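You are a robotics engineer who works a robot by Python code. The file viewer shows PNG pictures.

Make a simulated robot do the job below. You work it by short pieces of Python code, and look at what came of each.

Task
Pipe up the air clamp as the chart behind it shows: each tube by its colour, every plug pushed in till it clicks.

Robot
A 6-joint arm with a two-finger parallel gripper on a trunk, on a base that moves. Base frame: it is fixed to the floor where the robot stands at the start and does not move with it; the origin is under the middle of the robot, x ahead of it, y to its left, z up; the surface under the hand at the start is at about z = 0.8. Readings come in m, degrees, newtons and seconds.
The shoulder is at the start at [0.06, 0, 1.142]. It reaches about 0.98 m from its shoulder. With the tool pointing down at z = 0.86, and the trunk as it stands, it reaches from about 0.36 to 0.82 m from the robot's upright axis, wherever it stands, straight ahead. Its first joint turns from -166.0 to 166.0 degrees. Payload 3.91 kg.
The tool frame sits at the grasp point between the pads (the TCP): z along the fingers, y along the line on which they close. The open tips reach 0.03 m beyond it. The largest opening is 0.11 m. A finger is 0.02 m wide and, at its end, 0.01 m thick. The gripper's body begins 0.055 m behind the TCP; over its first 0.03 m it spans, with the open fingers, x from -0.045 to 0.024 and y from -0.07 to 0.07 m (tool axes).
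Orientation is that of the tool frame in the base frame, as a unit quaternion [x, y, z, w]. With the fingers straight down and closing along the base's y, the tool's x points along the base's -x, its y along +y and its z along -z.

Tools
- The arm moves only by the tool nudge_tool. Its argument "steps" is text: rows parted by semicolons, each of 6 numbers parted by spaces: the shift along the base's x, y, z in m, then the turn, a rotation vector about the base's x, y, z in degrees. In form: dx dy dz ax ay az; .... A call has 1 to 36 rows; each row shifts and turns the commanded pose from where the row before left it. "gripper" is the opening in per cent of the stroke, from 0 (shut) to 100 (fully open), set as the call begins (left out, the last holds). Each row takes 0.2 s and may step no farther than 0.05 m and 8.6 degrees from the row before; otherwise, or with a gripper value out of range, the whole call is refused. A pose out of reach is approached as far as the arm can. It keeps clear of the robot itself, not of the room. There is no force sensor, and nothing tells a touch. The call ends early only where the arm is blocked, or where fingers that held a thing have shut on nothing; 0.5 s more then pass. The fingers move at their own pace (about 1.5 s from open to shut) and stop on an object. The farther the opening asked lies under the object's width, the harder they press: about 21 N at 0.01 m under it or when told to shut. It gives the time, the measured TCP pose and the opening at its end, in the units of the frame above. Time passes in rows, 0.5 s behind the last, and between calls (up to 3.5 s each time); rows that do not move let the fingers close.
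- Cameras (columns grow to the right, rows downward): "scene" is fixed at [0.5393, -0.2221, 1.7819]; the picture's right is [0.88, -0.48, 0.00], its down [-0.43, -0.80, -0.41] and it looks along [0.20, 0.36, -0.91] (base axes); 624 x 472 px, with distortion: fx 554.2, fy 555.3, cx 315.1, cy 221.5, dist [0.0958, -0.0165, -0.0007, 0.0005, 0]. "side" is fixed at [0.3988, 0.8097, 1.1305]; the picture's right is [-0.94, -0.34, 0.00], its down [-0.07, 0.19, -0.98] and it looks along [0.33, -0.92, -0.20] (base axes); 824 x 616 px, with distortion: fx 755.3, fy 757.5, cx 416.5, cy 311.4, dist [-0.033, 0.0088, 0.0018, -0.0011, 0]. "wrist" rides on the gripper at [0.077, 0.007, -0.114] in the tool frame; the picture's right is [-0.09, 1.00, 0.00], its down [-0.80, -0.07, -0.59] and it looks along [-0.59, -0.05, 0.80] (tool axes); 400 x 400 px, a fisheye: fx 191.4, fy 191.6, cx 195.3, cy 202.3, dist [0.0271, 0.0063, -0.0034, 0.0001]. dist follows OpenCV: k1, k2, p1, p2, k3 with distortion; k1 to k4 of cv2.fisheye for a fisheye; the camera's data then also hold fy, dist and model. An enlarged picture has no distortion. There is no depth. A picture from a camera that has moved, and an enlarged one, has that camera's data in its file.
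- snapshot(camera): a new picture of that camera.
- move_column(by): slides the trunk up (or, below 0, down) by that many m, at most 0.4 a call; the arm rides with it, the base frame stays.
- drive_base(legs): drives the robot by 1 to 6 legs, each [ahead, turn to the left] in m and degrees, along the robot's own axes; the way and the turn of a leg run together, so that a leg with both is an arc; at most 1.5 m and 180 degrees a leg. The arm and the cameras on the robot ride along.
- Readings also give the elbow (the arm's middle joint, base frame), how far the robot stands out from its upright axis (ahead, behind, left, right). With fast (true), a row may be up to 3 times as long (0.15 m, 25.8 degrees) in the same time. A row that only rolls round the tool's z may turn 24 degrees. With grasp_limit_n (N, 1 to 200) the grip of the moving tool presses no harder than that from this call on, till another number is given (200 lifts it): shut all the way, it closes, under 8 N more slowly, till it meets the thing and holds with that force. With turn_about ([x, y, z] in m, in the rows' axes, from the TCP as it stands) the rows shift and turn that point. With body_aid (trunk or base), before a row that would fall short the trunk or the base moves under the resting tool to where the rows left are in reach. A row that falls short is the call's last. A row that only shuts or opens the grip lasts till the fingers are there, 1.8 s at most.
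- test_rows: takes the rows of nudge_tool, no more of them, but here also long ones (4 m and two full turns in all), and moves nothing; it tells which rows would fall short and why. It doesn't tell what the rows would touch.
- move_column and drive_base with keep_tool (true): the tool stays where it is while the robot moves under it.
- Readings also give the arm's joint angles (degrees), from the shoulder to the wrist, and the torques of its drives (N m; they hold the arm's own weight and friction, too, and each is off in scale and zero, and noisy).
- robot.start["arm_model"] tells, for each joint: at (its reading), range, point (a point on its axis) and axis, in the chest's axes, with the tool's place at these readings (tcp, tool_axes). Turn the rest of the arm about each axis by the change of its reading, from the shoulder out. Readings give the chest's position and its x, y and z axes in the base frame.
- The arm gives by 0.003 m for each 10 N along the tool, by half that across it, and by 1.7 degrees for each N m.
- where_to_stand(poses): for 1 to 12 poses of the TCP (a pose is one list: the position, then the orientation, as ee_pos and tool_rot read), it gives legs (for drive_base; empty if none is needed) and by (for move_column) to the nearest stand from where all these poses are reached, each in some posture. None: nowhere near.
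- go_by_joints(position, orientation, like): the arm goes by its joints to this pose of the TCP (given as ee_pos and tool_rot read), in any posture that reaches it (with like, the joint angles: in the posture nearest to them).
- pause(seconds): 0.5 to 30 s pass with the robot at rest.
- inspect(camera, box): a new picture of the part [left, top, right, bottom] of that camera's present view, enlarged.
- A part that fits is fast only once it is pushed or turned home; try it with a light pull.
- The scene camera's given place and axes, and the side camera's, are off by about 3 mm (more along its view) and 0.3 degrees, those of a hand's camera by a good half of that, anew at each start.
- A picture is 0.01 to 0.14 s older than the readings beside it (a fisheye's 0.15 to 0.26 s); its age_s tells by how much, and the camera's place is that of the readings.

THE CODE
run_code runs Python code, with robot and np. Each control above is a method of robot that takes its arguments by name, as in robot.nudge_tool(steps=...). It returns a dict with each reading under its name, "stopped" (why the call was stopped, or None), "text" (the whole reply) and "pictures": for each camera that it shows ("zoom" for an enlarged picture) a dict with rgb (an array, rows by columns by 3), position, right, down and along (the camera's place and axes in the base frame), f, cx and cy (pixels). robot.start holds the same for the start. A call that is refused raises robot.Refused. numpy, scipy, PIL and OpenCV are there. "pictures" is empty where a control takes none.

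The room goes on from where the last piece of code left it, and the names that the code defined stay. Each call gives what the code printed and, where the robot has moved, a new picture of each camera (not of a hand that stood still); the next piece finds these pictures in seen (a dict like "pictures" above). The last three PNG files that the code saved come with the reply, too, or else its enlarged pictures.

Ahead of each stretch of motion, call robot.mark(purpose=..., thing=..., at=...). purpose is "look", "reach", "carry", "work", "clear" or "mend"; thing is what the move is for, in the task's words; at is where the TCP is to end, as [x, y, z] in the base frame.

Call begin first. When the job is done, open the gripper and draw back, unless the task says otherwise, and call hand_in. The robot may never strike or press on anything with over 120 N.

Request:
begin()

```text
The code runs in /workdir/runs/start0.
t: 0.0
ee_pos: [0.4137, -0.2039, 1.1195]
tool_rot: [0.001, 1.0, 0.0, 0.0]
grip_width: 0.1099
joint angles: [30.0, 9.0, 0.0, 120.6, 0.0, 50.3, -30.0]
joint torques: [-1.23, -13.16, -1.6, -5.58, 0.09, 0.23, -0.26]
elbow: [0.147, -0.0485, 1.5293]
trunk travel left (down, up): [-0.567, 0.043]
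robot x, y, heading: [-0.0025, -0.0003, 0.1]
stands out: [0.473, 0.26, 0.263, 0.275]
chest position: [0.0007, -0.0009, 1.1417]
chest axes: [[1.0, 0.0, -0.0001], [0.0, 1.0, 0.0], [0.0001, 0.0, 1.0]]
at 0 s; pictures: scene, wrist, side
```

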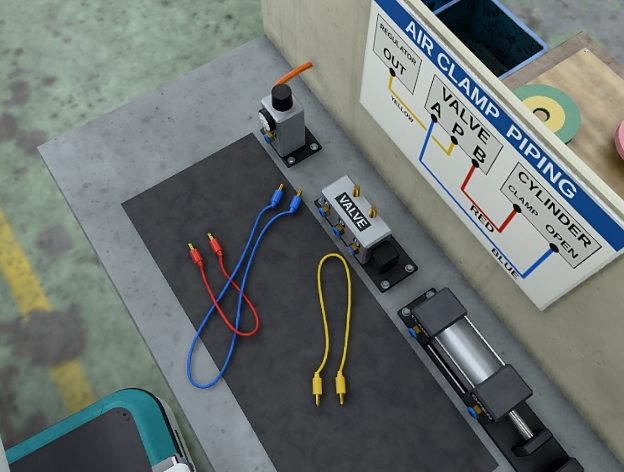

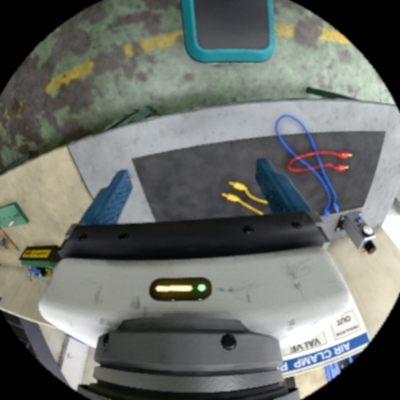

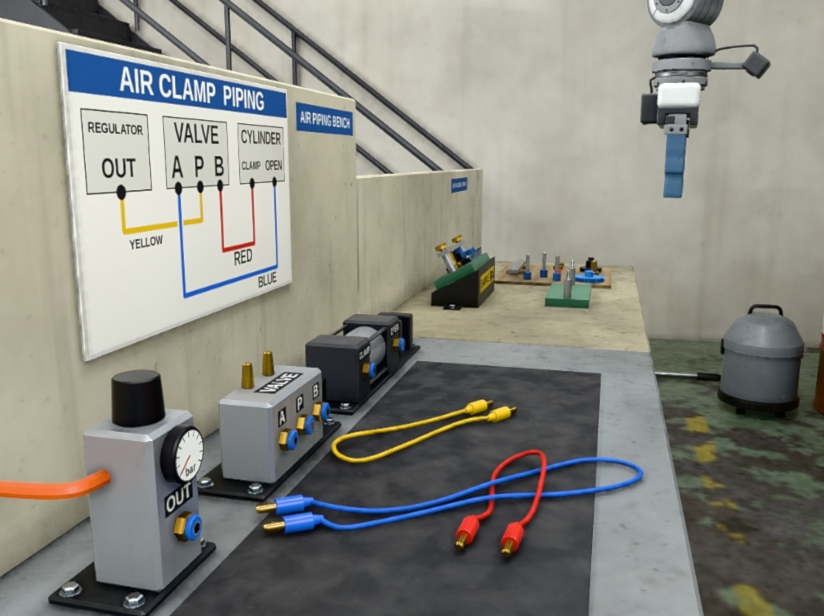

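```python
print(robot.start.keys())
print(robot.start['arm_model'])
for k,v in robot.start['pictures'].items():
    print(k,{a:b for a,b in v.items() if a!='rgb'})
r1=robot.inspect(camera='side',box=[140,380,360,560])
r2=robot.inspect(camera='side',box=[270,290,450,460])
r3=robot.inspect(camera='side',box=[420,380,660,580])
print(r1['text'])
print({a:b for a,b in r1['pictures']['zoom'].items() if a!='rgb'}, r1['pictures']['zoom']['rgb'].shape)
```

```text
dict_keys(['stopped', 'text', 't', 'ee_pos', 'tool_rot', 'grip_width', 'joint angles', 'joint torques', 'elbow', 'trunk travel left (down, up)', 'robot x, y, heading', 'stands out', 'chest position', 'chest axes', 'pictures', 'arm_model'])
{'at': [30.0, 9.04, 0.0, 120.61, 0.0, 50.35, -30.0], 'range': [[-164.0, 164.0], [-84.0, 118.0], [0.0, 0.0], [2.0, 147.0], [-164.0, 164.0], [-115.0, 115.0], [-172.0, 172.0]], 'point': [[0.0599, 0.0, -0.1598], [0.0599, 0.0, 0.0002], [0.0762, -0.0094, 0.1187], [0.1467, -0.0501, 0.3893], [0.2465, -0.1077, 0.3428], [0.4143, -0.2046, 0.1823], [0.4143, -0.2046, 0.1123]], 'axis': [[0.0001, 0.0, -1.0], [0.5, 0.866, 0.0], [0.0, 0.0, 0.0], [0.5, 0.866, 0.0], [0.6668, -0.385, -0.6381], [0.5, 0.866, 0.0], [0.0, 0.0, -1.0]], 'slides': [False, False, False, False, False, False, False], 'tcp': [0.4143, -0.2046, -0.0227], 'tool_axes': [[-1.0, -0.0001, 0.0], [-0.0001, 1.0, 0.0], [0.0, 0.0, -1.0]]}
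scene {'position': array([ 0.5393, -0.2221,  1.7819]), 'right': array([ 0.8788, -0.4771,  0.    ]), 'down': array([-0.4348, -0.8009, -0.4118]), 'along': array([ 0.1965,  0.3619, -0.9113]), 'f': 554.2, 'cx': 315.1, 'cy': 221.5, 'fy': 555.3, 'dist': array([ 0.0958, -0.0165, -0.0007,  0.0005,  0.    ]), 'model': 'radial', 'age_s': 0.031}
wrist {'position': array([ 0.337 , -0.1963,  1.2338]), 'right': array([0.0884, 0.9961, 0.    ]), 'down': array([ 0.8007, -0.071 ,  0.5949]), 'along': array([ 0.5926, -0.0525, -0.8038]), 'f': 191.4, 'cx': 195.3, 'cy': 202.3, 'fy': 191.6, 'dist': array([ 0.0271,  0.0063, -0.0034,  0.0001]), 'model': 'fisheye', 'age_s': 0.189}
side {'position': array([0.3988, 0.8097, 1.1305]), 'right': array([-0.9416, -0.3367,  0.    ]), 'down': array([-0.0666,  0.1862, -0.9803]), 'along': array([ 0.33  , -0.923 , -0.1977]), 'f': 755.3, 'cx': 416.5, 'cy': 311.4, 'fy': 757.5, 'dist': array([-0.033 ,  0.0088,  0.0018, -0.0011,  0.    ]), 'model': 'radial', 'age_s': 0.027}
3.40 times; it has an f, cx and cy of its own
{'position': array([0.3988, 0.8097, 1.1305]), 'right': array([-0.9416, -0.3367,  0.    ]), 'down': array([-0.0666,  0.1862, -0.9803]), 'along': array([ 0.33  , -0.923 , -0.1977]), 'f': 2565.7, 'cx': 979.8, 'cy': -232.4, 'age_s': 0.027} (613, 824, 3)
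at 0 s; pictures: 002_zoom.png, 003_zoom.png, 004_zoom.png
```

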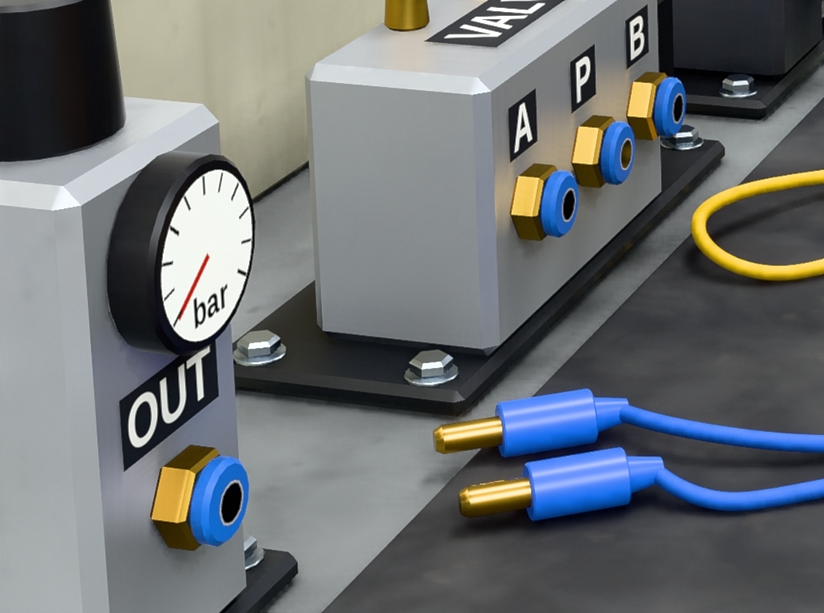

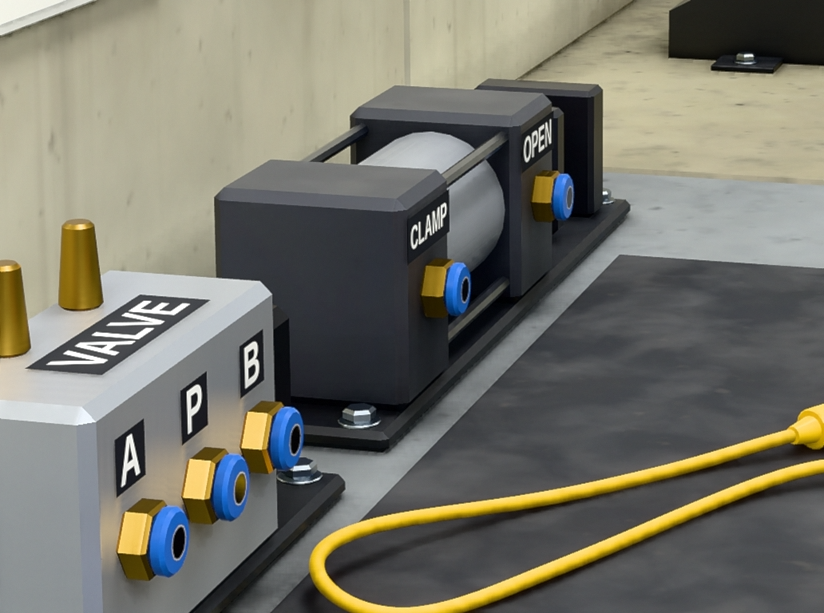

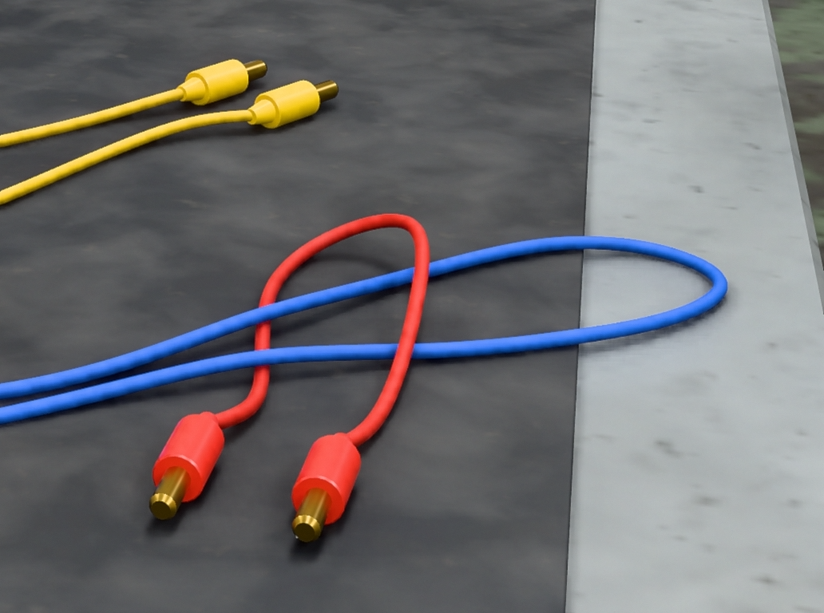

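```python
s1=robot.inspect(camera='scene',box=[170,170,330,400])
s2=robot.inspect(camera='scene',box=[240,100,420,290])
s3=robot.inspect(camera='scene',box=[290,250,530,450])
```

```text
at 0 s; pictures: 005_zoom.png, 006_zoom.png, 007_zoom.png
```

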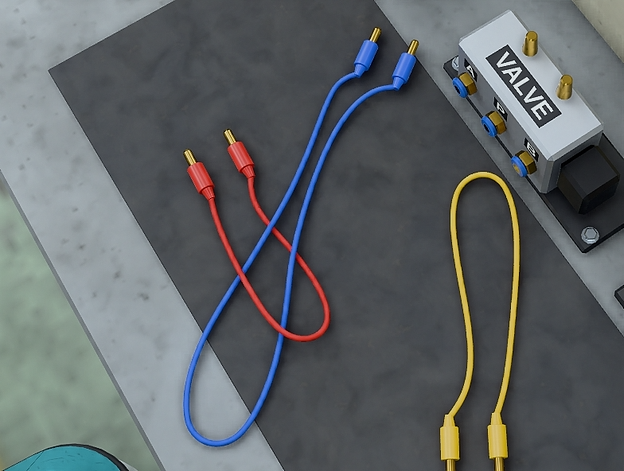

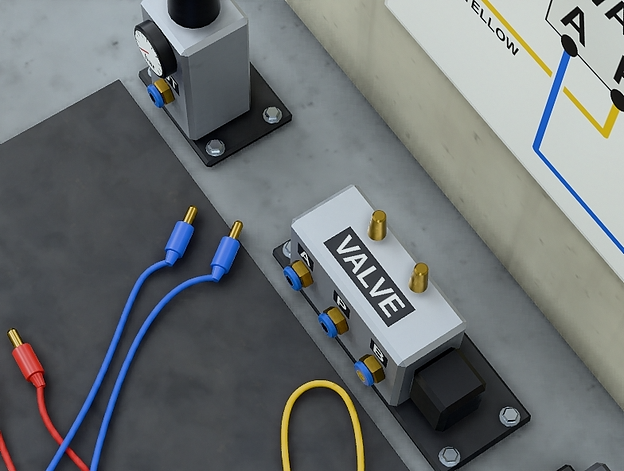

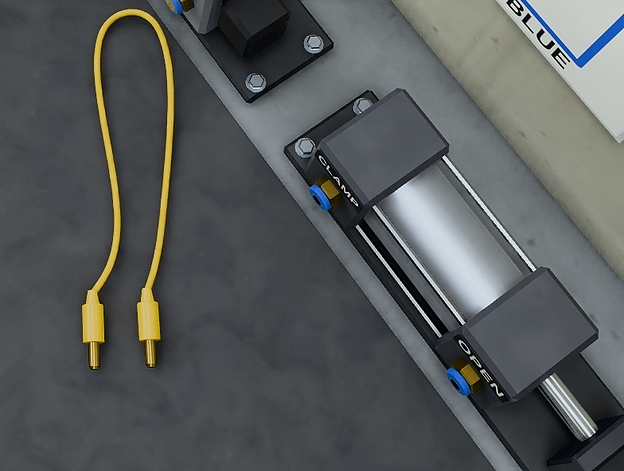

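```python
import cv2
from PIL import Image
from scipy.spatial.transform import Rotation as Rot
from scipy.optimize import least_squares
def ray(p,uv):
    u,v=uv
    if 'dist' in p and p.get('model')=='fisheye':
        K=np.array([[p['f'],0,p['cx']],[0,p['fy'],p['cy']],[0,0,1]])
        x,y=cv2.fisheye.undistortPoints(np.array([[[u,v]]],float),K,np.array(p['dist'],float))[0,0]
    elif 'dist' in p:
        K=np.array([[p['f'],0,p['cx']],[0,p['fy'],p['cy']],[0,0,1]])
        x,y=cv2.undistortPoints(np.array([[[u,v]]],float),K,np.array(p['dist'],float))[0,0]
    else:
        x=(u-p['cx'])/p['f']; y=(v-p['cy'])/p['f']
    d=x*p['right']+y*p['down']+p['along']
    return np.array(p['position'],float),d/np.linalg.norm(d)
def proj(p,X):
    X=np.atleast_2d(X)-p['position']
    c=np.stack([X@p['right'],X@p['down'],X@p['along']],1)
    if 'dist' in p:
        K=np.array([[p['f'],0,p['cx']],[0,p['fy'],p['cy']],[0,0,1]])
        if p.get('model')=='fisheye':
            return cv2.fisheye.projectPoints(c[None].astype(float),np.zeros(3),np.zeros(3),K,np.array(p['dist'],float))[0][0]
        return cv2.projectPoints(c.astype(float),np.zeros(3),np.zeros(3),K,np.array(p['dist'],float))[0][:,0]
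    return np.stack([p['f']*c[:,0]/c[:,2]+p['cx'],p['f']*c[:,1]/c[:,2]+p['cy']],1)
def tri(obs):
    A=np.zeros((3,3));b=np.zeros(3);R=[ray(p,uv) for p,uv in obs]
    for o,d in R:
        M=np.eye(3)-np.outer(d,d);A+=M;b+=M@o
    X=np.linalg.solve(A,b)
    return X,[np.linalg.norm(np.cross(X-o,d)) for o,d in R]
def onz(p,uv,z):
    o,d=ray(p,uv);return o+d*(z-o[2])/d[2]
def zoom(cam,cx,cy,w,h=None):
    W,H={'scene':(624,472),'side':(824,616),'wrist':(400,400)}[cam]
    h=h or w*H/W
    return robot.inspect(camera=cam,box=[int(round(cx-w/2)),int(round(cy-h/2)),int(round(cx+w/2)),int(round(cy+h/2))])['pictures']['zoom']
np.set_printoptions(precision=4,suppress=True,linewidth=150)
zc=zoom('side',180,200,340,320)
zs_valve=zoom('scene',338,228,104)
zd_valve=zoom('side',305,425,137)
print(zs_valve['f'],zd_valve['f'])
```

```text
3331.4 4501.6
at 0 s; pictures: 008_zoom.png, 009_zoom.png, 010_zoom.png
```

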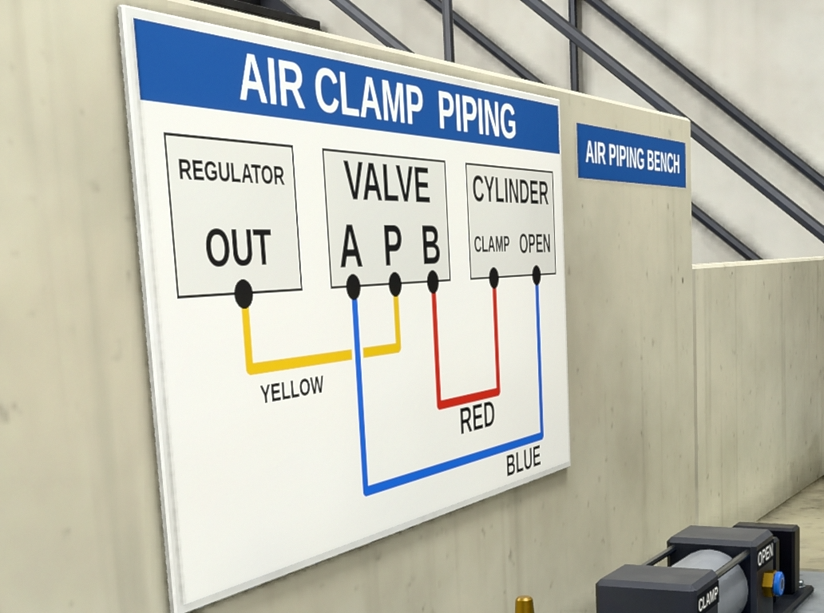

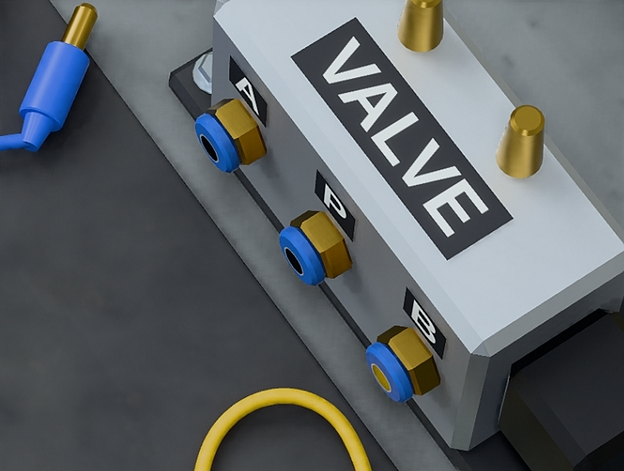

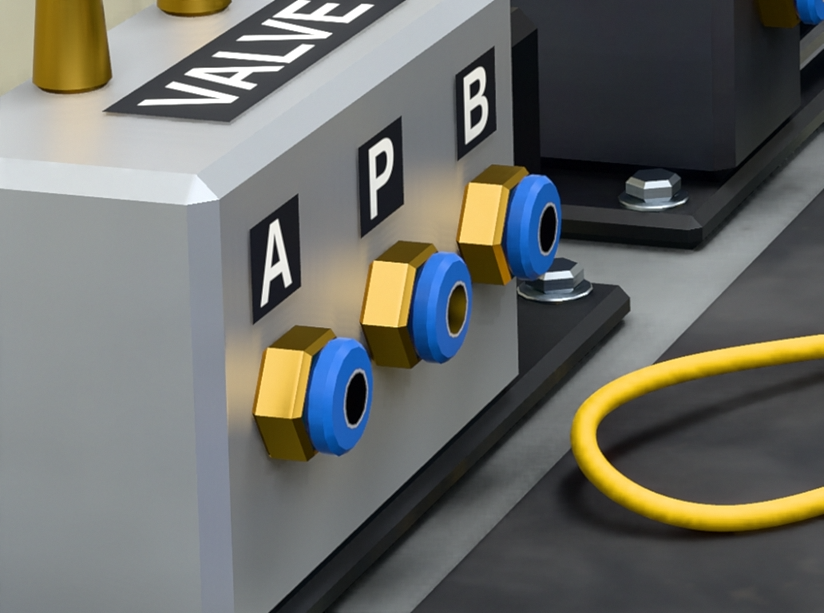

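```python
zs_out=zoom('scene',282,135,104)
zd_out=zoom('side',180,520,137)
zd_cyl=zoom('side',375,358,137)
```

```text
at 0 s; pictures: 011_zoom.png, 012_zoom.png, 013_zoom.png
```

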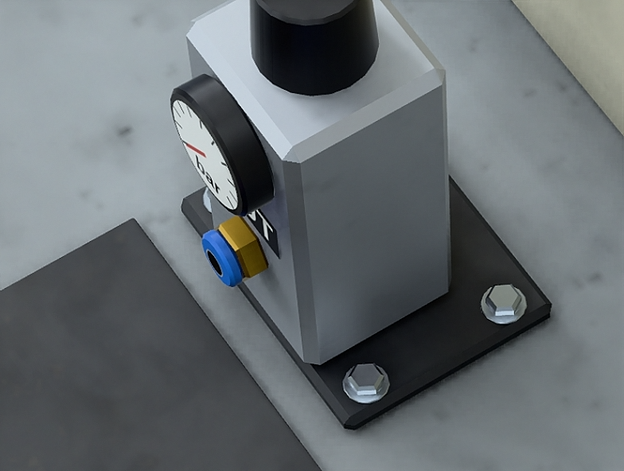

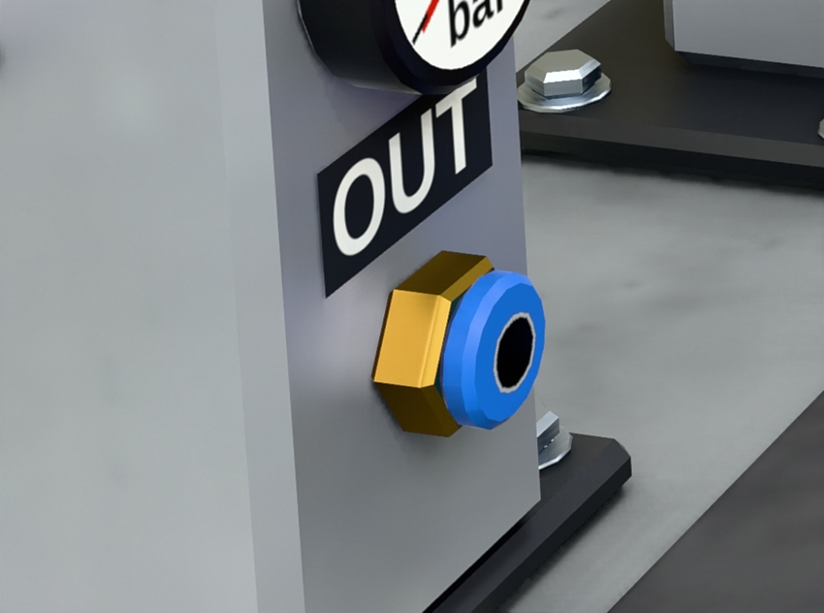

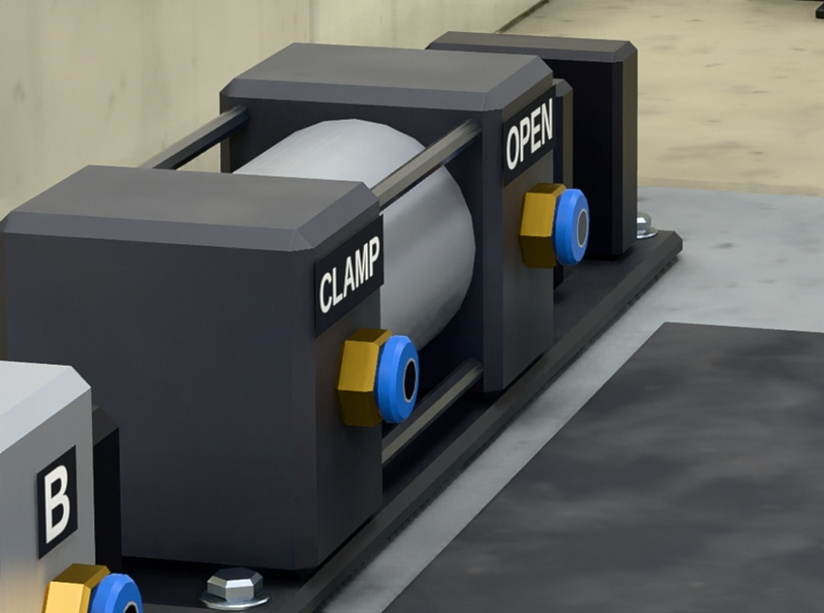

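```python
zs_clamp=zoom('scene',420,320,104)
zs_open=zoom('scene',478,400,104)
zd_grip=zoom('side',678,150,137)
```

```text
at 0 s; pictures: 014_zoom.png, 015_zoom.png, 016_zoom.png
```

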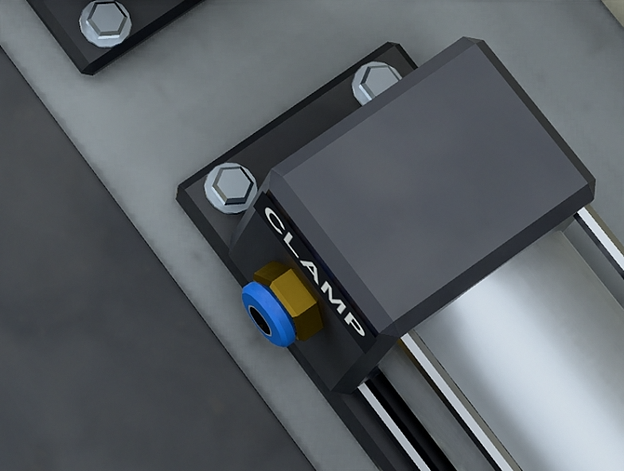

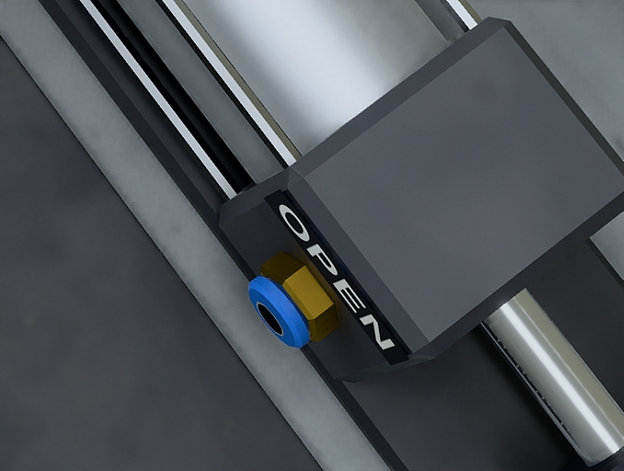

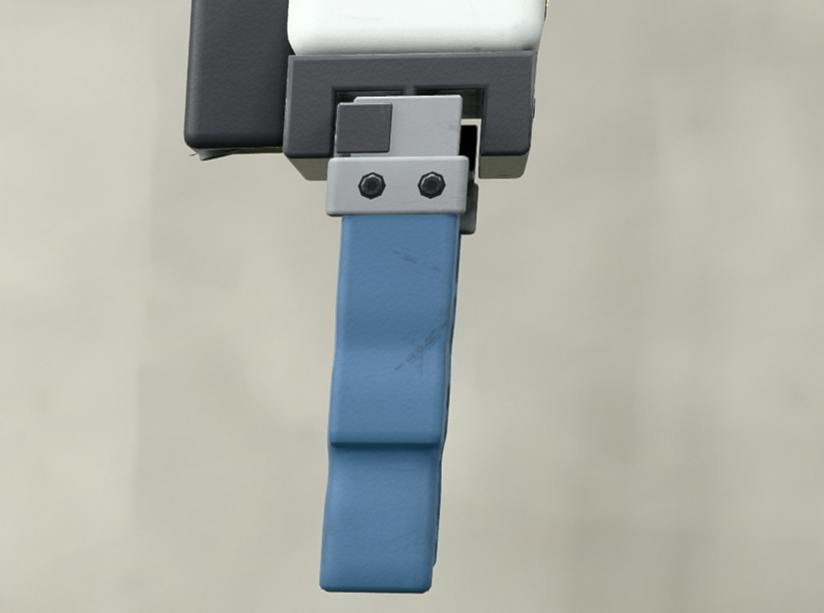

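```python
portobs={'OUT':[(zs_out,(215,261.5)),(zd_out,(515,352))],
'A':[(zs_valve,(209.5,148.5)),(zd_valve,(356,398))],
'P':[(zs_valve,(294,261.5)),(zd_valve,(457,309))],
'B':[(zs_valve,(381,378)),(zd_valve,(547.5,228.5))],
'CLAMP':[(zs_clamp,(260.5,320)),(zd_cyl,(410.5,381))],
'OPEN':[(zs_open,(269.5,318.5)),(zd_cyl,(582,228))]}
for k,o in portobs.items():
    X,e=tri(o);print(k,X,np.round(e,4))
feat={'matcornerFR':None}
print('bolt cyl',tri([(zs_clamp,(231,184)),(zd_cyl,(235,574))]))
print('bolt valve',tri([(zs_clamp,(105,19)),(zd_valve,(556,263))]))
print('label valve c',tri([(zs_valve,(291,57)),(zd_valve,(230,122))]),tri([(zs_valve,(355,17)),(zd_valve,(104,110))]))
print(proj(zd_grip,np.array([[0.4137+a,-0.2039+b,1.1195-0.03] for a in(-.01,.01) for b in (-.055,.055,.065)])))
zs_red=zoom('scene',206,256,104)
zs_blue=zoom('scene',282,200,104)
zs_yel=zoom('scene',330,385,104)
```

```text
OUT [0.7423 0.3533 0.847 ] [0.0025 0.0025]
A [0.7606 0.1596 0.8469] [0.0025 0.0025]
P [0.7649 0.1138 0.8468] [0.0025 0.0025]
B [0.7693 0.0681 0.8469] [0.0025 0.0025]
CLAMP [ 0.7862 -0.1101  0.8468] [0.002 0.002]
OPEN [ 0.8003 -0.2593  0.8469] [0.0021 0.0021]
bolt cyl (array([ 0.8104, -0.0672,  0.811 ]), [np.float64(0.002666925034617149), np.float64(0.002666925034617252)])
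bolt valve (array([ 0.8043, -0.0058,  0.8112]), [np.float64(0.002760436730210244), np.float64(0.002760436730210244)])
label valve c (array([0.7857, 0.1559, 0.8926]), [np.float64(0.0023997971151552455), np.float64(0.002399797115155243)]) (array([0.8091, 0.1584, 0.893 ]), [np.float64(0.0024615461806448305), np.float64(0.0024615461806450044)])
[[444.7642 553.9775]
 [440.6122 575.2591]
 [440.1875 577.4359]
 [350.4221 552.7408]
 [335.6707 573.7272]
 [334.1631 575.872 ]]
at 0 s; pictures: 017_zoom.png, 018_zoom.png, 019_zoom.png
```

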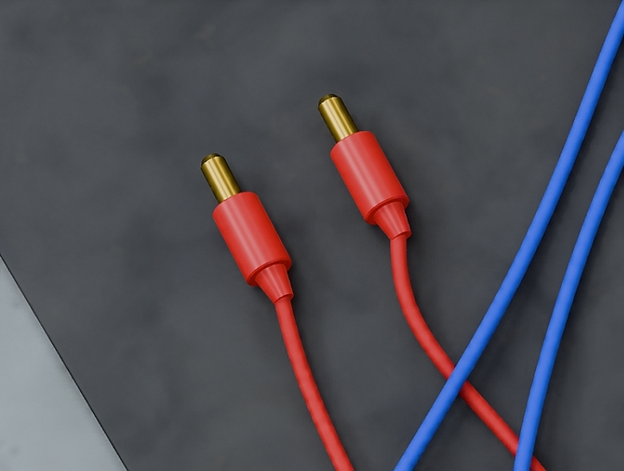

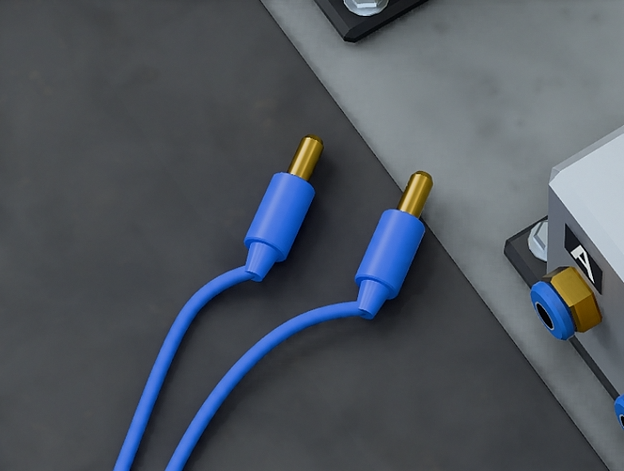

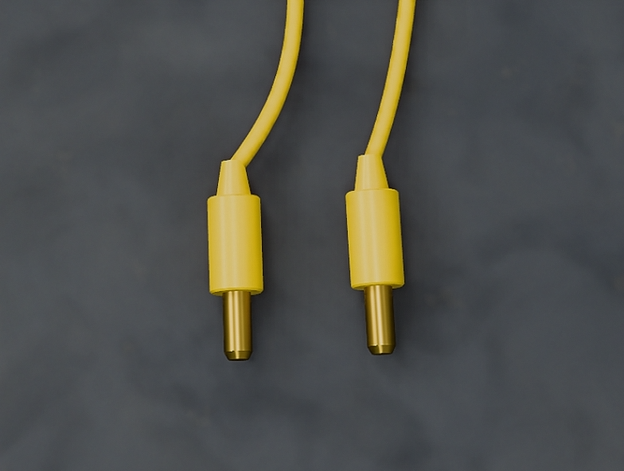

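```python
zd_red=zoom('side',490,530,137)
zd_blue=zoom('side',295,512,137)
zd_yel=zoom('side',490,410,137)
```

```text
at 0 s; pictures: 020_zoom.png, 021_zoom.png, 022_zoom.png
```

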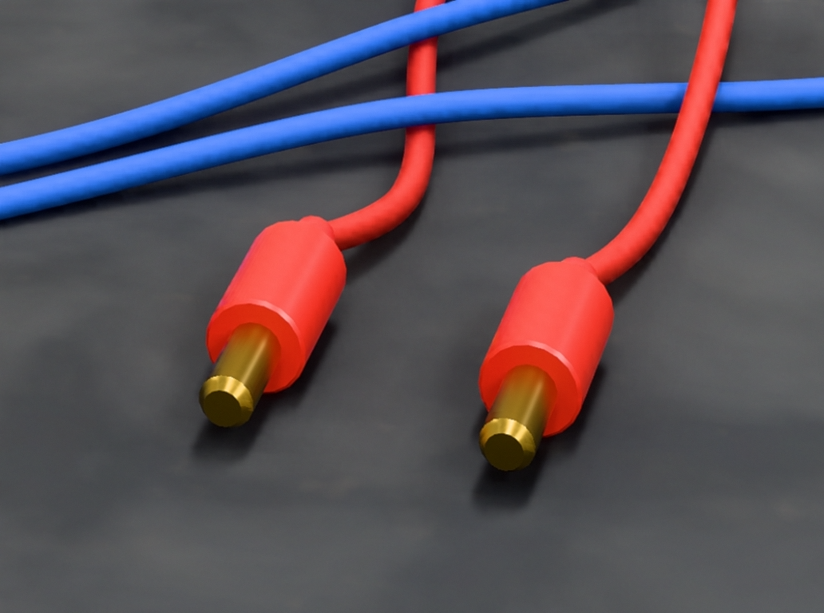

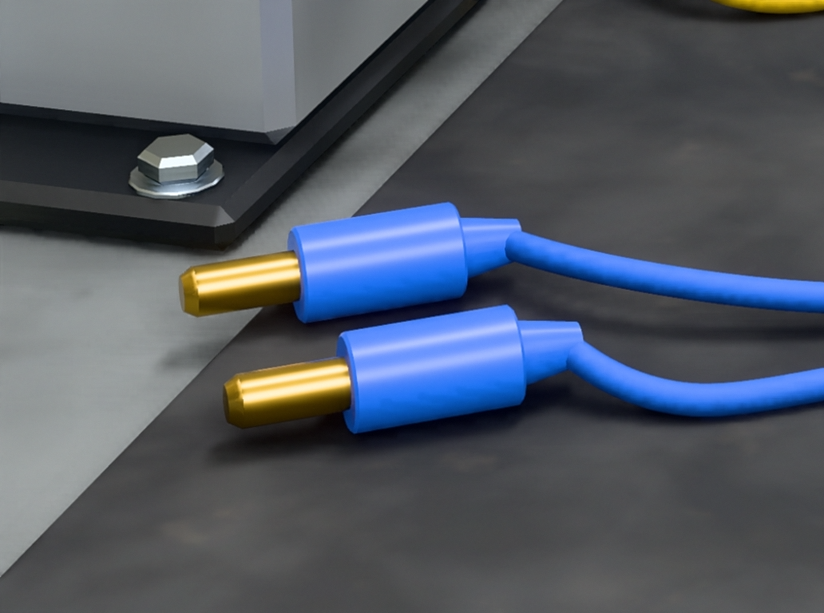

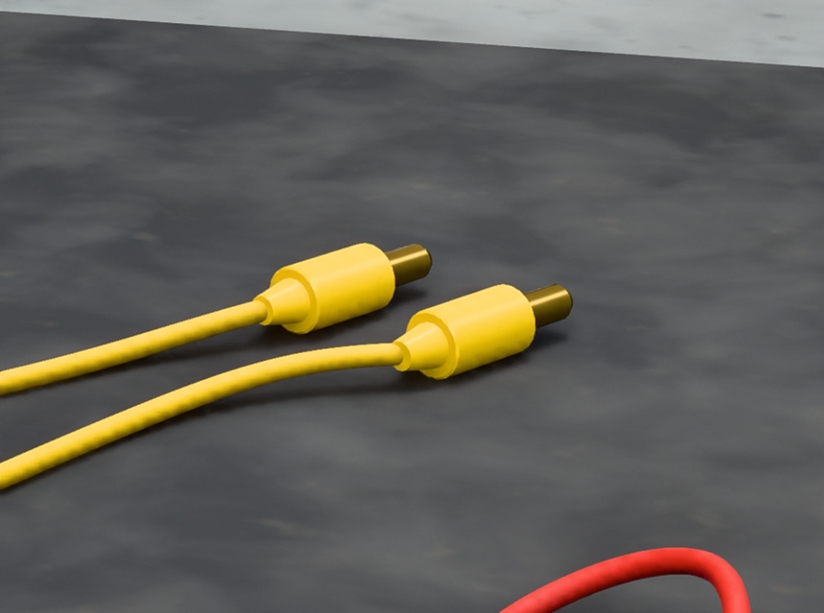

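```python
zw0_yel=zoom('wrist',240,193,66)
zw0_red=zoom('wrist',335,165,66)
zw0_blue=zoom('wrist',340,220,66)
for z in (zw0_yel,zw0_red,zw0_blue): print({a:b for a,b in z.items() if a!='rgb'},z['rgb'].shape)
```

```text
{'position': array([ 0.337 , -0.1963,  1.2338]), 'right': array([0.0884, 0.9961, 0.    ]), 'down': array([ 0.8007, -0.071 ,  0.5949]), 'along': array([ 0.5926, -0.0525, -0.8038]), 'f': 1071.5, 'cx': -66.2, 'cy': 256.2, 'age_s': 0.189} (400, 400, 3)
{'position': array([ 0.337 , -0.1963,  1.2338]), 'right': array([0.0884, 0.9961, 0.    ]), 'down': array([ 0.8007, -0.071 ,  0.5949]), 'along': array([ 0.5926, -0.0525, -0.8038]), 'f': 593.1, 'cx': -366.1, 'cy': 362.9, 'age_s': 0.189} (400, 400, 3)
{'position': array([ 0.337 , -0.1963,  1.2338]), 'right': array([0.0884, 0.9961, 0.    ]), 'down': array([ 0.8007, -0.071 ,  0.5949]), 'along': array([ 0.5926, -0.0525, -0.8038]), 'f': 602.5, 'cx': -394.2, 'cy': 119.6, 'age_s': 0.189} (400, 400, 3)
at 0 s; pictures: 023_zoom.png, 024_zoom.png, 025_zoom.png
```

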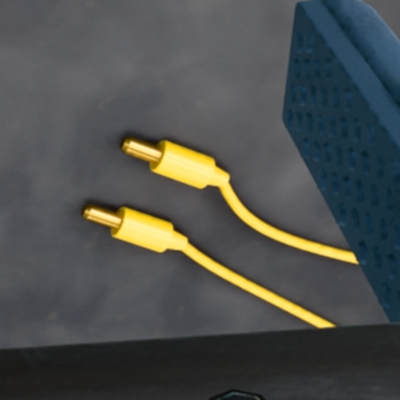

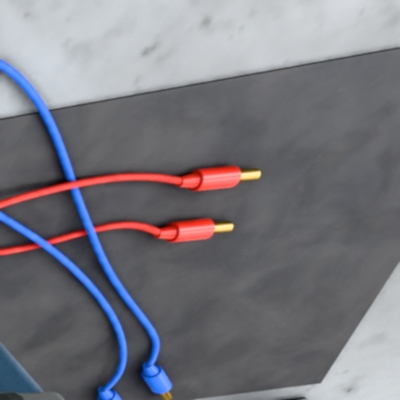

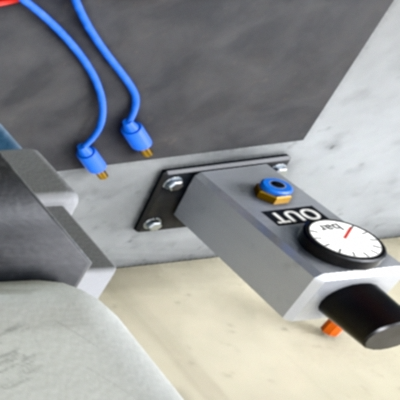

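```python
OBS=[]  # (name, cam, pic, uv, sigma)
def add(name,cam,p,uv,s=1.5):
    OBS.append((name,cam,{k:v for k,v in p.items() if k!='rgb'},np.array(uv,float),s))
for k,o in portobs.items():
    add(k,'scene',*o[0],1.0); add(k,'side',*o[1],1.0)
add('OUT','wrist',zw0_blue,(275,184),1.0)
add('b1','scene',zs_clamp,(231,184));add('b1','side',zd_cyl,(235,574))
add('b2','scene',zs_clamp,(105,19));add('b2','side',zd_valve,(556,263),3)
add('l1','scene',zs_valve,(291,57));add('l1','side',zd_valve,(230,122))
add('l2','scene',zs_valve,(355,17));add('l2','side',zd_valve,(104,110))
add('matc','scene',zs_out,(134,218));add('matc','wrist',zw0_blue,(305,138),1.0)
add('R1t','scene',zs_red,(211,160),2);add('R1t','side',zd_red,(505,451));add('R1t','wrist',zw0_red,(260,174),1.0)
add('R2t','scene',zs_red,(328,100),2);add('R2t','side',zd_red,(223,408));add('R2t','wrist',zw0_red,(232,226),1.0)
add('B1t','scene',zs_blue,(313,141),2);add('B1t','side',zd_blue,(226,403),2)
add('B2t','scene',zs_blue,(423,177),2);add('B2t','side',zd_blue,(182,293),2)
add('B1t','wrist',zw0_blue,(149,154),1.5);add('B2t','wrist',zw0_blue,(104,177),1.5)
add('Y1t','scene',zs_yel,(238,359),1.5);add('Y1t','side',zd_yel,(565,297),3);add('Y1t','wrist',zw0_yel,(123,145),1.0)
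add('Y2t','scene',zs_yel,(381.5,353),1.5);add('Y2t','side',zd_yel,(423,257),3);add('Y2t','wrist',zw0_yel,(84,211),1.0)
add('Y1r','scene',zs_yel,(232,162),1.5);add('Y1r','side',zd_yel,(400,355),2);add('Y1r','wrist',zw0_yel,(227,179),1.5)
add('Y2r','scene',zs_yel,(370,156),1.5);add('Y2r','side',zd_yel,(261,310),2);add('Y2r','wrist',zw0_yel,(186,244),1.5)
PRI={'scene':(0.003,0.3),'side':(0.003,0.3),'wrist':(0.0017,0.17)}
def corr(p,c):
    Rc=np.stack([p['right'],p['down'],p['along']],1)
    U,_,Vt=np.linalg.svd(Rc);Rc=U@Vt
    R2=Rc@Rot.from_rotvec(c[3:]).as_matrix()
    q=dict(p);q['position']=np.array(p['position'])+Rc@c[:3]
    q['right'],q['down'],q['along']=R2[:,0],R2[:,1],R2[:,2]
    return q
CAL={k:np.zeros(6) for k in PRI}
KNOWN={}
def bundle(verbose=True):
    global CAL,PTS,COV
    names=sorted({o[0] for o in OBS})
    X0=[KNOWN[n][0] if n in KNOWN else tri([(o[2],o[3]) for o in OBS if o[0]==n])[0] for n in names]
    cams=list(PRI)
    def res(x):
        r=[]
        for i,c in enumerate(cams):
            cc=x[6*i:6*i+6]
            r+=list(cc[:3]/(PRI[c][0]*np.array([.7,.7,1.4])))+list(cc[3:]/np.radians(PRI[c][1]*.7))
        P=x[18:].reshape(-1,3)
        for n,c,p,uv,s in OBS:
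            i=cams.index(c)
            r+=list((proj(corr(p,x[6*i:6*i+6]),P[names.index(n)])[0]-uv)/s)
        for n,(X,s) in KNOWN.items():
            r+=list((P[names.index(n)]-X)/s)
        zs=np.array([P[names.index(n)][2] for n in portobs]); r+=list((zs-zs.mean())/0.0003)
        return np.array(r)
    s=least_squares(res,np.concatenate([np.zeros(18),np.ravel(X0)]),x_scale=0.001,loss='soft_l1',f_scale=2)
    C=np.linalg.inv(s.jac.T@s.jac);sd=np.sqrt(np.diag(C))
    CAL={c:s.x[6*i:6*i+6] for i,c in enumerate(cams)}
    PTS={n:s.x[18+3*i:21+3*i] for i,n in enumerate(names)}
    if verbose:
        for c in cams: print(c,CAL[c][:3]*1000,np.degrees(CAL[c][3:]))
        for i,n in enumerate(names):
            print(n,PTS[n],np.round(sd[18+3*i:21+3*i]*1000,1),[ (o[1][:2],np.round(proj(corr(o[2],CAL[o[1]]),PTS[n])[0]-o[3],1).tolist()) for o in OBS if o[0]==n])
# near finger tip, centre of its outer bottom edge
add('f0','side',zd_grip,(375,591),2); KNOWN['f0']=(np.array([0.4137,-0.2039+0.063,1.1195-0.03]),np.array([0.001,0.003,0.002]))
bundle()
```

```text
scene [-0.0018 -0.6091 -2.5214] [0.0853 0.0305 0.1114]
side [ 0.5329 -0.6386  1.2814] [ 0.0226  0.1422 -0.2815]
wrist [ 0.0467 -0.5422 -0.2613] [-0.0455  0.0577 -0.017 ]
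A [0.7595 0.1596 0.8485] [1.5 1.7 1.8] [('sc', [0.1, -0.1]), ('si', [0.0, 0.0])]
B [0.7681 0.068  0.8485] [1.5 1.6 1.8] [('sc', [0.3, -0.3]), ('si', [0.3, 0.1])]
B1t [0.7329 0.2692 0.8091] [1.6 2.  1.9] [('sc', [1.4, -1.7]), ('si', [0.9, 0.3]), ('wr', [0.1, -0.0])]
B2t [0.7585 0.2397 0.8089] [1.6 1.9 1.9] [('sc', [1.1, -1.0]), ('si', [0.6, 0.2]), ('wr', [0.3, -0.3])]
CLAMP [ 0.7847 -0.1103  0.8484] [1.6 1.5 1.8] [('sc', [-0.7, 0.7]), ('si', [-0.8, -0.3])]
OPEN [ 0.7986 -0.2595  0.8485] [1.7 1.6 1.8] [('sc', [0.1, -0.0]), ('si', [0.1, 0.2])]
OUT [0.7415 0.3528 0.8485] [1.6 2.1 1.8] [('sc', [0.2, 1.8]), ('si', [-0.3, -0.0]), ('wr', [3.4, 0.2])]
P [0.7638 0.1138 0.8484] [1.5 1.6 1.8] [('sc', [0.1, -0.1]), ('si', [0.1, -0.0])]
R1t [0.5202 0.2402 0.8096] [1.2 1.8 1.7] [('sc', [-1.1, -1.3]), ('si', [-0.1, -0.2]), ('wr', [-0.7, -0.4])]
R2t [0.5607 0.2413 0.809 ] [1.2 1.8 1.7] [('sc', [-0.8, -0.5]), ('si', [-0.1, -0.1]), ('wr', [-0.4, -0.1])]
Y1r [ 0.6175 -0.0833  0.8096] [1.3 1.4 1.8] [('sc', [-0.5, -0.4]), ('si', [0.4, 0.4]), ('wr', [-0.9, 1.1])]
Y1t [ 0.5933 -0.1316  0.8104] [1.3 1.4 1.8] [('sc', [0.4, 0.5]), ('si', [-2.3, -1.6]), ('wr', [0.4, -0.7])]
Y2r [ 0.653  -0.1007  0.8098] [1.4 1.4 1.8] [('sc', [-0.3, -0.6]), ('si', [0.2, 0.0]), ('wr', [-1.2, 0.2])]
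Y2t [ 0.6292 -0.1493  0.8096] [1.4 1.4 1.9] [('sc', [0.3, 0.7]), ('si', [-0.4, -0.0]), ('wr', [0.6, -0.0])]
b1 [ 0.809  -0.0674  0.8126] [1.7 1.5 2. ] [('sc', [0.7, -0.9]), ('si', [0.8, 0.2])]
b2 [ 0.8028 -0.006   0.8128] [1.7 1.6 2. ] [('sc', [0.4, -0.5]), ('si', [1.8, 0.6])]
f0 [ 0.4141 -0.1408  1.089 ] [0.9 3.  1.3] [('si', [0.3, -0.1])]
l1 [0.7847 0.1558 0.894 ] [1.6 1.7 1.8] [('sc', [-0.2, 0.2]), ('si', [-0.2, -0.1])]
l2 [0.8081 0.1582 0.8943] [1.6 1.7 1.8] [('sc', [-0.1, 0.2]), ('si', [-0.1, -0.1])]
matc [0.7352 0.4135 0.7996] [1.8 2.8 2.8] [('sc', [-1.1, -0.4]), ('wr', [-0.9, 0.6])]
at 0 s; pictures: none, as the robot has not moved
```

```python
def C(p,cam): return corr(p,CAL[cam])
def topview(p,z=0.805,x0=0.33,x1=0.9,y0=-0.40,y1=0.45,s=1200):
    pc=C(p,'scene')
    ys=np.arange(y1,y0,-1/s);xs=np.arange(x1,x0,-1/s)
    Y,X=np.meshgrid(ys,xs)
    uv=proj(pc,np.stack([X.ravel(),Y.ravel(),np.full(X.size,z)],1)).reshape(*X.shape,2).astype(np.float32)
    im=cv2.remap(p['rgb'],uv[...,0],uv[...,1],cv2.INTER_LINEAR).copy()
    for x in np.arange(0.4,0.91,0.1):
        v=int((x1-x)*s);cv2.line(im,(0,v),(im.shape[1],v),(120,120,120),1);cv2.putText(im,'%.1f'%x,(2,v-2),0,0.45,(255,255,255),1)
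    for y in np.arange(-0.3,0.41,0.1):
        u=int((y1-y)*s);cv2.line(im,(u,0),(u,im.shape[0]),(120,120,120),1);cv2.putText(im,'%.1f'%y,(u+2,im.shape[0]-4),0,0.45,(255,255,255),1)
    return im
def overview():
    p=robot.inspect(camera='scene',box=[110,90,560,472])['pictures']['zoom']
    Image.fromarray(topview(p)).save('top.png');return p
ov=overview()
sp=robot.start['pictures']
sd=C(sp['side'],'side')
print('reg top front right corner',tri([(C(zs_out,'scene'),(291,148)),(C(r1['pictures']['zoom'],'side'),(203,104))]))
print('gauge centre',tri([(C(zs_out,'scene'),(205,155)),(C(r1['pictures']['zoom'],'side'),(207,257))]))
P6=np.array([PTS[k] for k in portobs]);print(np.degrees(np.arctan(-np.polyfit(P6[:,1],P6[:,0],1)[0])))
def tl(p,pts):
    P=np.array([onz(C(p,'scene'),q,0.805) for q in pts]);return np.linalg.norm(np.diff(P,axis=0),axis=1).sum()
z=s1['pictures']['zoom']
print('red',tl(z,[(211,198),(222,238),(243,278),(266,315),(290,335),(312,337),(327,320),(322,295),(300,262),(272,226),(254,200),(250,177)]))
print('blue',tl(z,[(357,74),(335,88),(318,125),(295,180),(268,230),(235,283),(203,338),(188,380),(187,420),(200,440),(222,442),(250,422),(272,375),(285,310),(295,245),(315,175),(340,122),(368,95),(395,87)]))
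print('yel',tl(z,[(451,415),(465,392),(471,360),(465,295),(455,240),(455,200),(468,178),(488,175),(508,192),(517,240),(513,320),(507,380),(497,412)]))
```

```text
reg top front right corner (array([0.7623, 0.3269, 0.9333]), [np.float64(0.0003673305574342518), np.float64(0.0003673305574343309)])
gauge centre (array([0.7437, 0.3536, 0.9081]), [np.float64(8.517122125064236e-05), np.float64(8.517122125058512e-05)])
5.326752479300559
red 0.34370517326662836
blue 0.7681941606471921
yel 0.4606384463706719
at 0 s; pictures: top.png
```

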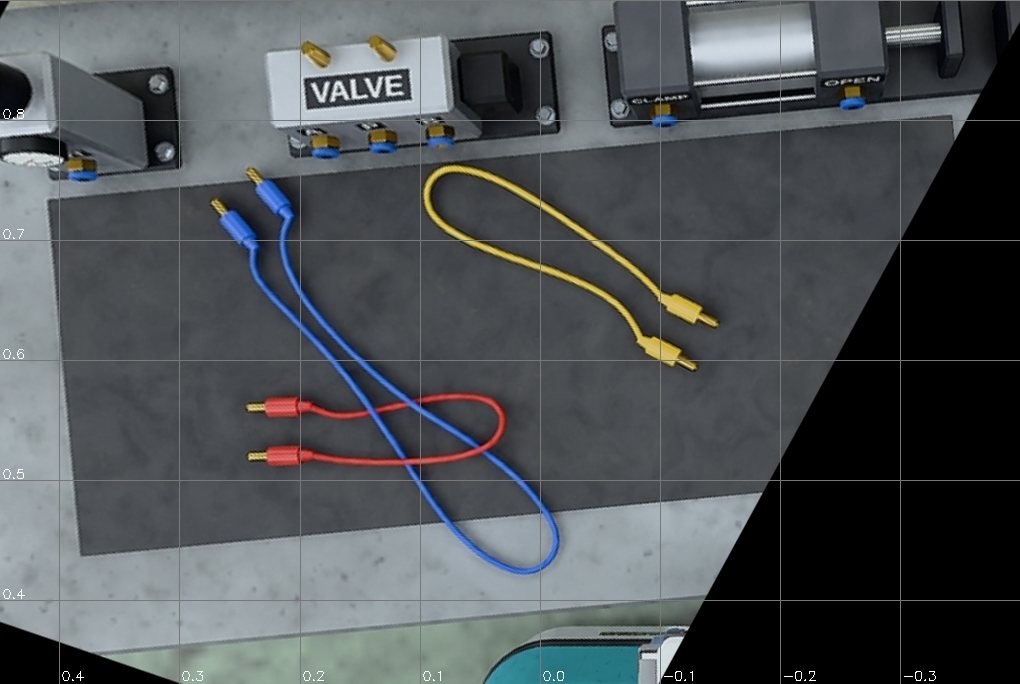

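```python
from scipy.spatial import ConvexHull
from scipy.ndimage import map_coordinates, gaussian_filter
def dirv(yaw,pit=0):
    y,p=np.radians(yaw),np.radians(pit);return np.array([np.cos(y)*np.cos(p),np.sin(y)*np.cos(p),np.sin(p)])
def circ(c,d,r,n=40):
    a=np.cross(d,[0,0,1.]);a/=np.linalg.norm(a);b=np.cross(d,a);t=np.linspace(0,2*np.pi,n,endpoint=False)
    return c+r*(np.outer(np.cos(t),a)+np.outer(np.sin(t),b))
DIM=dict(rb=0.0075,lb=0.026,rs=0.004,ls=0.018)
def parts(D):
    h=D['lb']/2
    return [[(-h,D['rb']-.0006),(-h+.0006,D['rb']),(h-.0006,D['rb']),(h,D['rb']-.0006)],
            [(h,D['rs']),(h+D['ls']-.002,D['rs']),(h+D['ls'],D['rs']-.0012)],
            [(-h,.0047),(-h-.009,.003)]]
def hulls(p,c,d,prof):
    H=[]
    for pr in prof:
        uv=proj(p,np.vstack([circ(c+d*s,d,r) for s,r in pr]));H.append(ConvexHull(uv))
    return H
def sdist(h,q): return (q@h.equations[:,:2].T+h.equations[:,2]).max(1)
def samples(h,step=3):
    V=h.points[h.vertices];V=np.vstack([V,V[:1]]);L=np.r_[0,np.cumsum(np.linalg.norm(np.diff(V,axis=0),axis=1))]
    t=np.arange(0,L[-1],step);q=np.stack([np.interp(t,L,V[:,0]),np.interp(t,L,V[:,1])],1)
    n=h.equations[(q@h.equations[:,:2].T+h.equations[:,2]).argmax(1),:2]
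    return q,n
def feat(rgb):
    f=gaussian_filter(rgb.astype(float),(0.8,0.8,0));m=f.mean(2,keepdims=True)
    return np.concatenate([f-m,0.25*m],2)
def edges(F,q,n,rng):
    t=np.arange(-rng,rng+.01,0.25);P=q[:,None]+n[:,None]*t[None,:,None]
    v=np.stack([map_coordinates(F[...,k],[P[...,1],P[...,0]],order=1,mode='nearest') for k in range(F.shape[2])],-1)
    g=np.linalg.norm(v[:,4:]-v[:,:-4],axis=2);i=g.argmax(1)
    return q+n*t[2:-2][i][:,None],g.max(1)
def fitplug(pics,c,yaw,pit=0,freedim=False,zprior=None,pitsd=30,rngs=(8,5,3,2),draw=None):
    x=np.r_[np.array(c)*1000,yaw,pit,[DIM[k]*1000 for k in DIM]];x0=x.copy()
    Fs=[feat(p['rgb']) for p in pics]
    def un(x): return x[:3]/1000,dirv(x[3],x[4]),parts(dict(zip(DIM,x[5:]/1000)))
    for rng in rngs:
        E=[]
        for p,F in zip(pics,Fs):
            H=hulls(p,*un(x));e=[]
            for i in (0,1):
                q,n=samples(H[i]);ok=np.all([sdist(H[j],q)>3 for j in range(3) if j!=i],0)
                ok&=(q[:,0]>3)&(q[:,1]>3)&(q[:,0]<F.shape[1]-3)&(q[:,1]<F.shape[0]-3)
                if ok.sum()==0: e.append(np.zeros((0,2)));continue
                w,g=edges(F,q[ok],n[ok],rng);e.append(w[g>3])
            E.append(e)
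        def res(x):
            r=[]
            for p,e in zip(pics,E):
                H=hulls(p,*un(x))
                for i in (0,1): r+=list(sdist(H[i],e[i])) if len(e[i]) else []
            r+=list((x[5:]-x0[5:])*(0.1 if freedim else 500));r+=list((x[:3]-x0[:3])*0.02)+[(x[4]-x0[4])/pitsd]
            if zprior: r+=[(x[2]-zprior*1000)*50]
            return np.array(r)
        s=least_squares(res,x,loss='soft_l1',f_scale=0.7,diff_step=None);x=s.x
    if draw:
        ims=[]
        for p in pics:
            im=p['rgb'].copy();H=hulls(p,*un(x))
            for h in H: cv2.polylines(im,[np.round(h.points[h.vertices]*16).astype(np.int32)],True,(0,255,0),1,cv2.LINE_AA,4)
            ims.append(cv2.resize(im,(int(im.shape[1]*472/im.shape[0]),472),interpolation=cv2.INTER_AREA))
        Image.fromarray(np.hstack(ims)).save(draw)
    return x,np.median(np.abs(s.fun))
PL={}
for n,yaw,a,b in [('R1',90,zs_red,zd_red),('R2',90,zs_red,zd_red),('B1',42,zs_blue,zd_blue),('B2',40,zs_blue,zd_blue),('Y1',-116.5,zs_yel,zd_yel),('Y2',-116,zs_yel,zd_yel)]:
    x,e=fitplug([C(a,'scene'),C(b,'side')],PTS[n+'t']-dirv(yaw)*0.031,yaw,freedim=True,draw='fit_%s.png'%n if n in('R1','B2','Y1') else None)
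    PL[n]=x;print(n,np.round(x,2),round(e,2))
```

```text
R1 [521.06 209.44 809.69  91.35  -0.33   7.52  25.83   3.87  18.02] 0.25
R2 [561.46 210.65 809.68  91.31  -1.18   7.51  25.85   3.79  18.19] 0.25
B1 [709.58 249.15 809.26  40.92  -0.16   7.5   26.2    3.94  17.56] 0.25
B2 [735.08 219.8  809.17  40.91  -0.38   7.48  26.19   3.88  17.45] 0.25
Y1 [ 607.28 -103.79  809.61 -117.11    0.      7.53   25.99    3.78   17.71] 0.24
Y2 [ 642.7  -121.31  809.66 -116.01   -0.73    7.52   26.04    3.79   17.74] 0.24
at 0 s; pictures: fit_R1.png, fit_B2.png, fit_Y1.png
```

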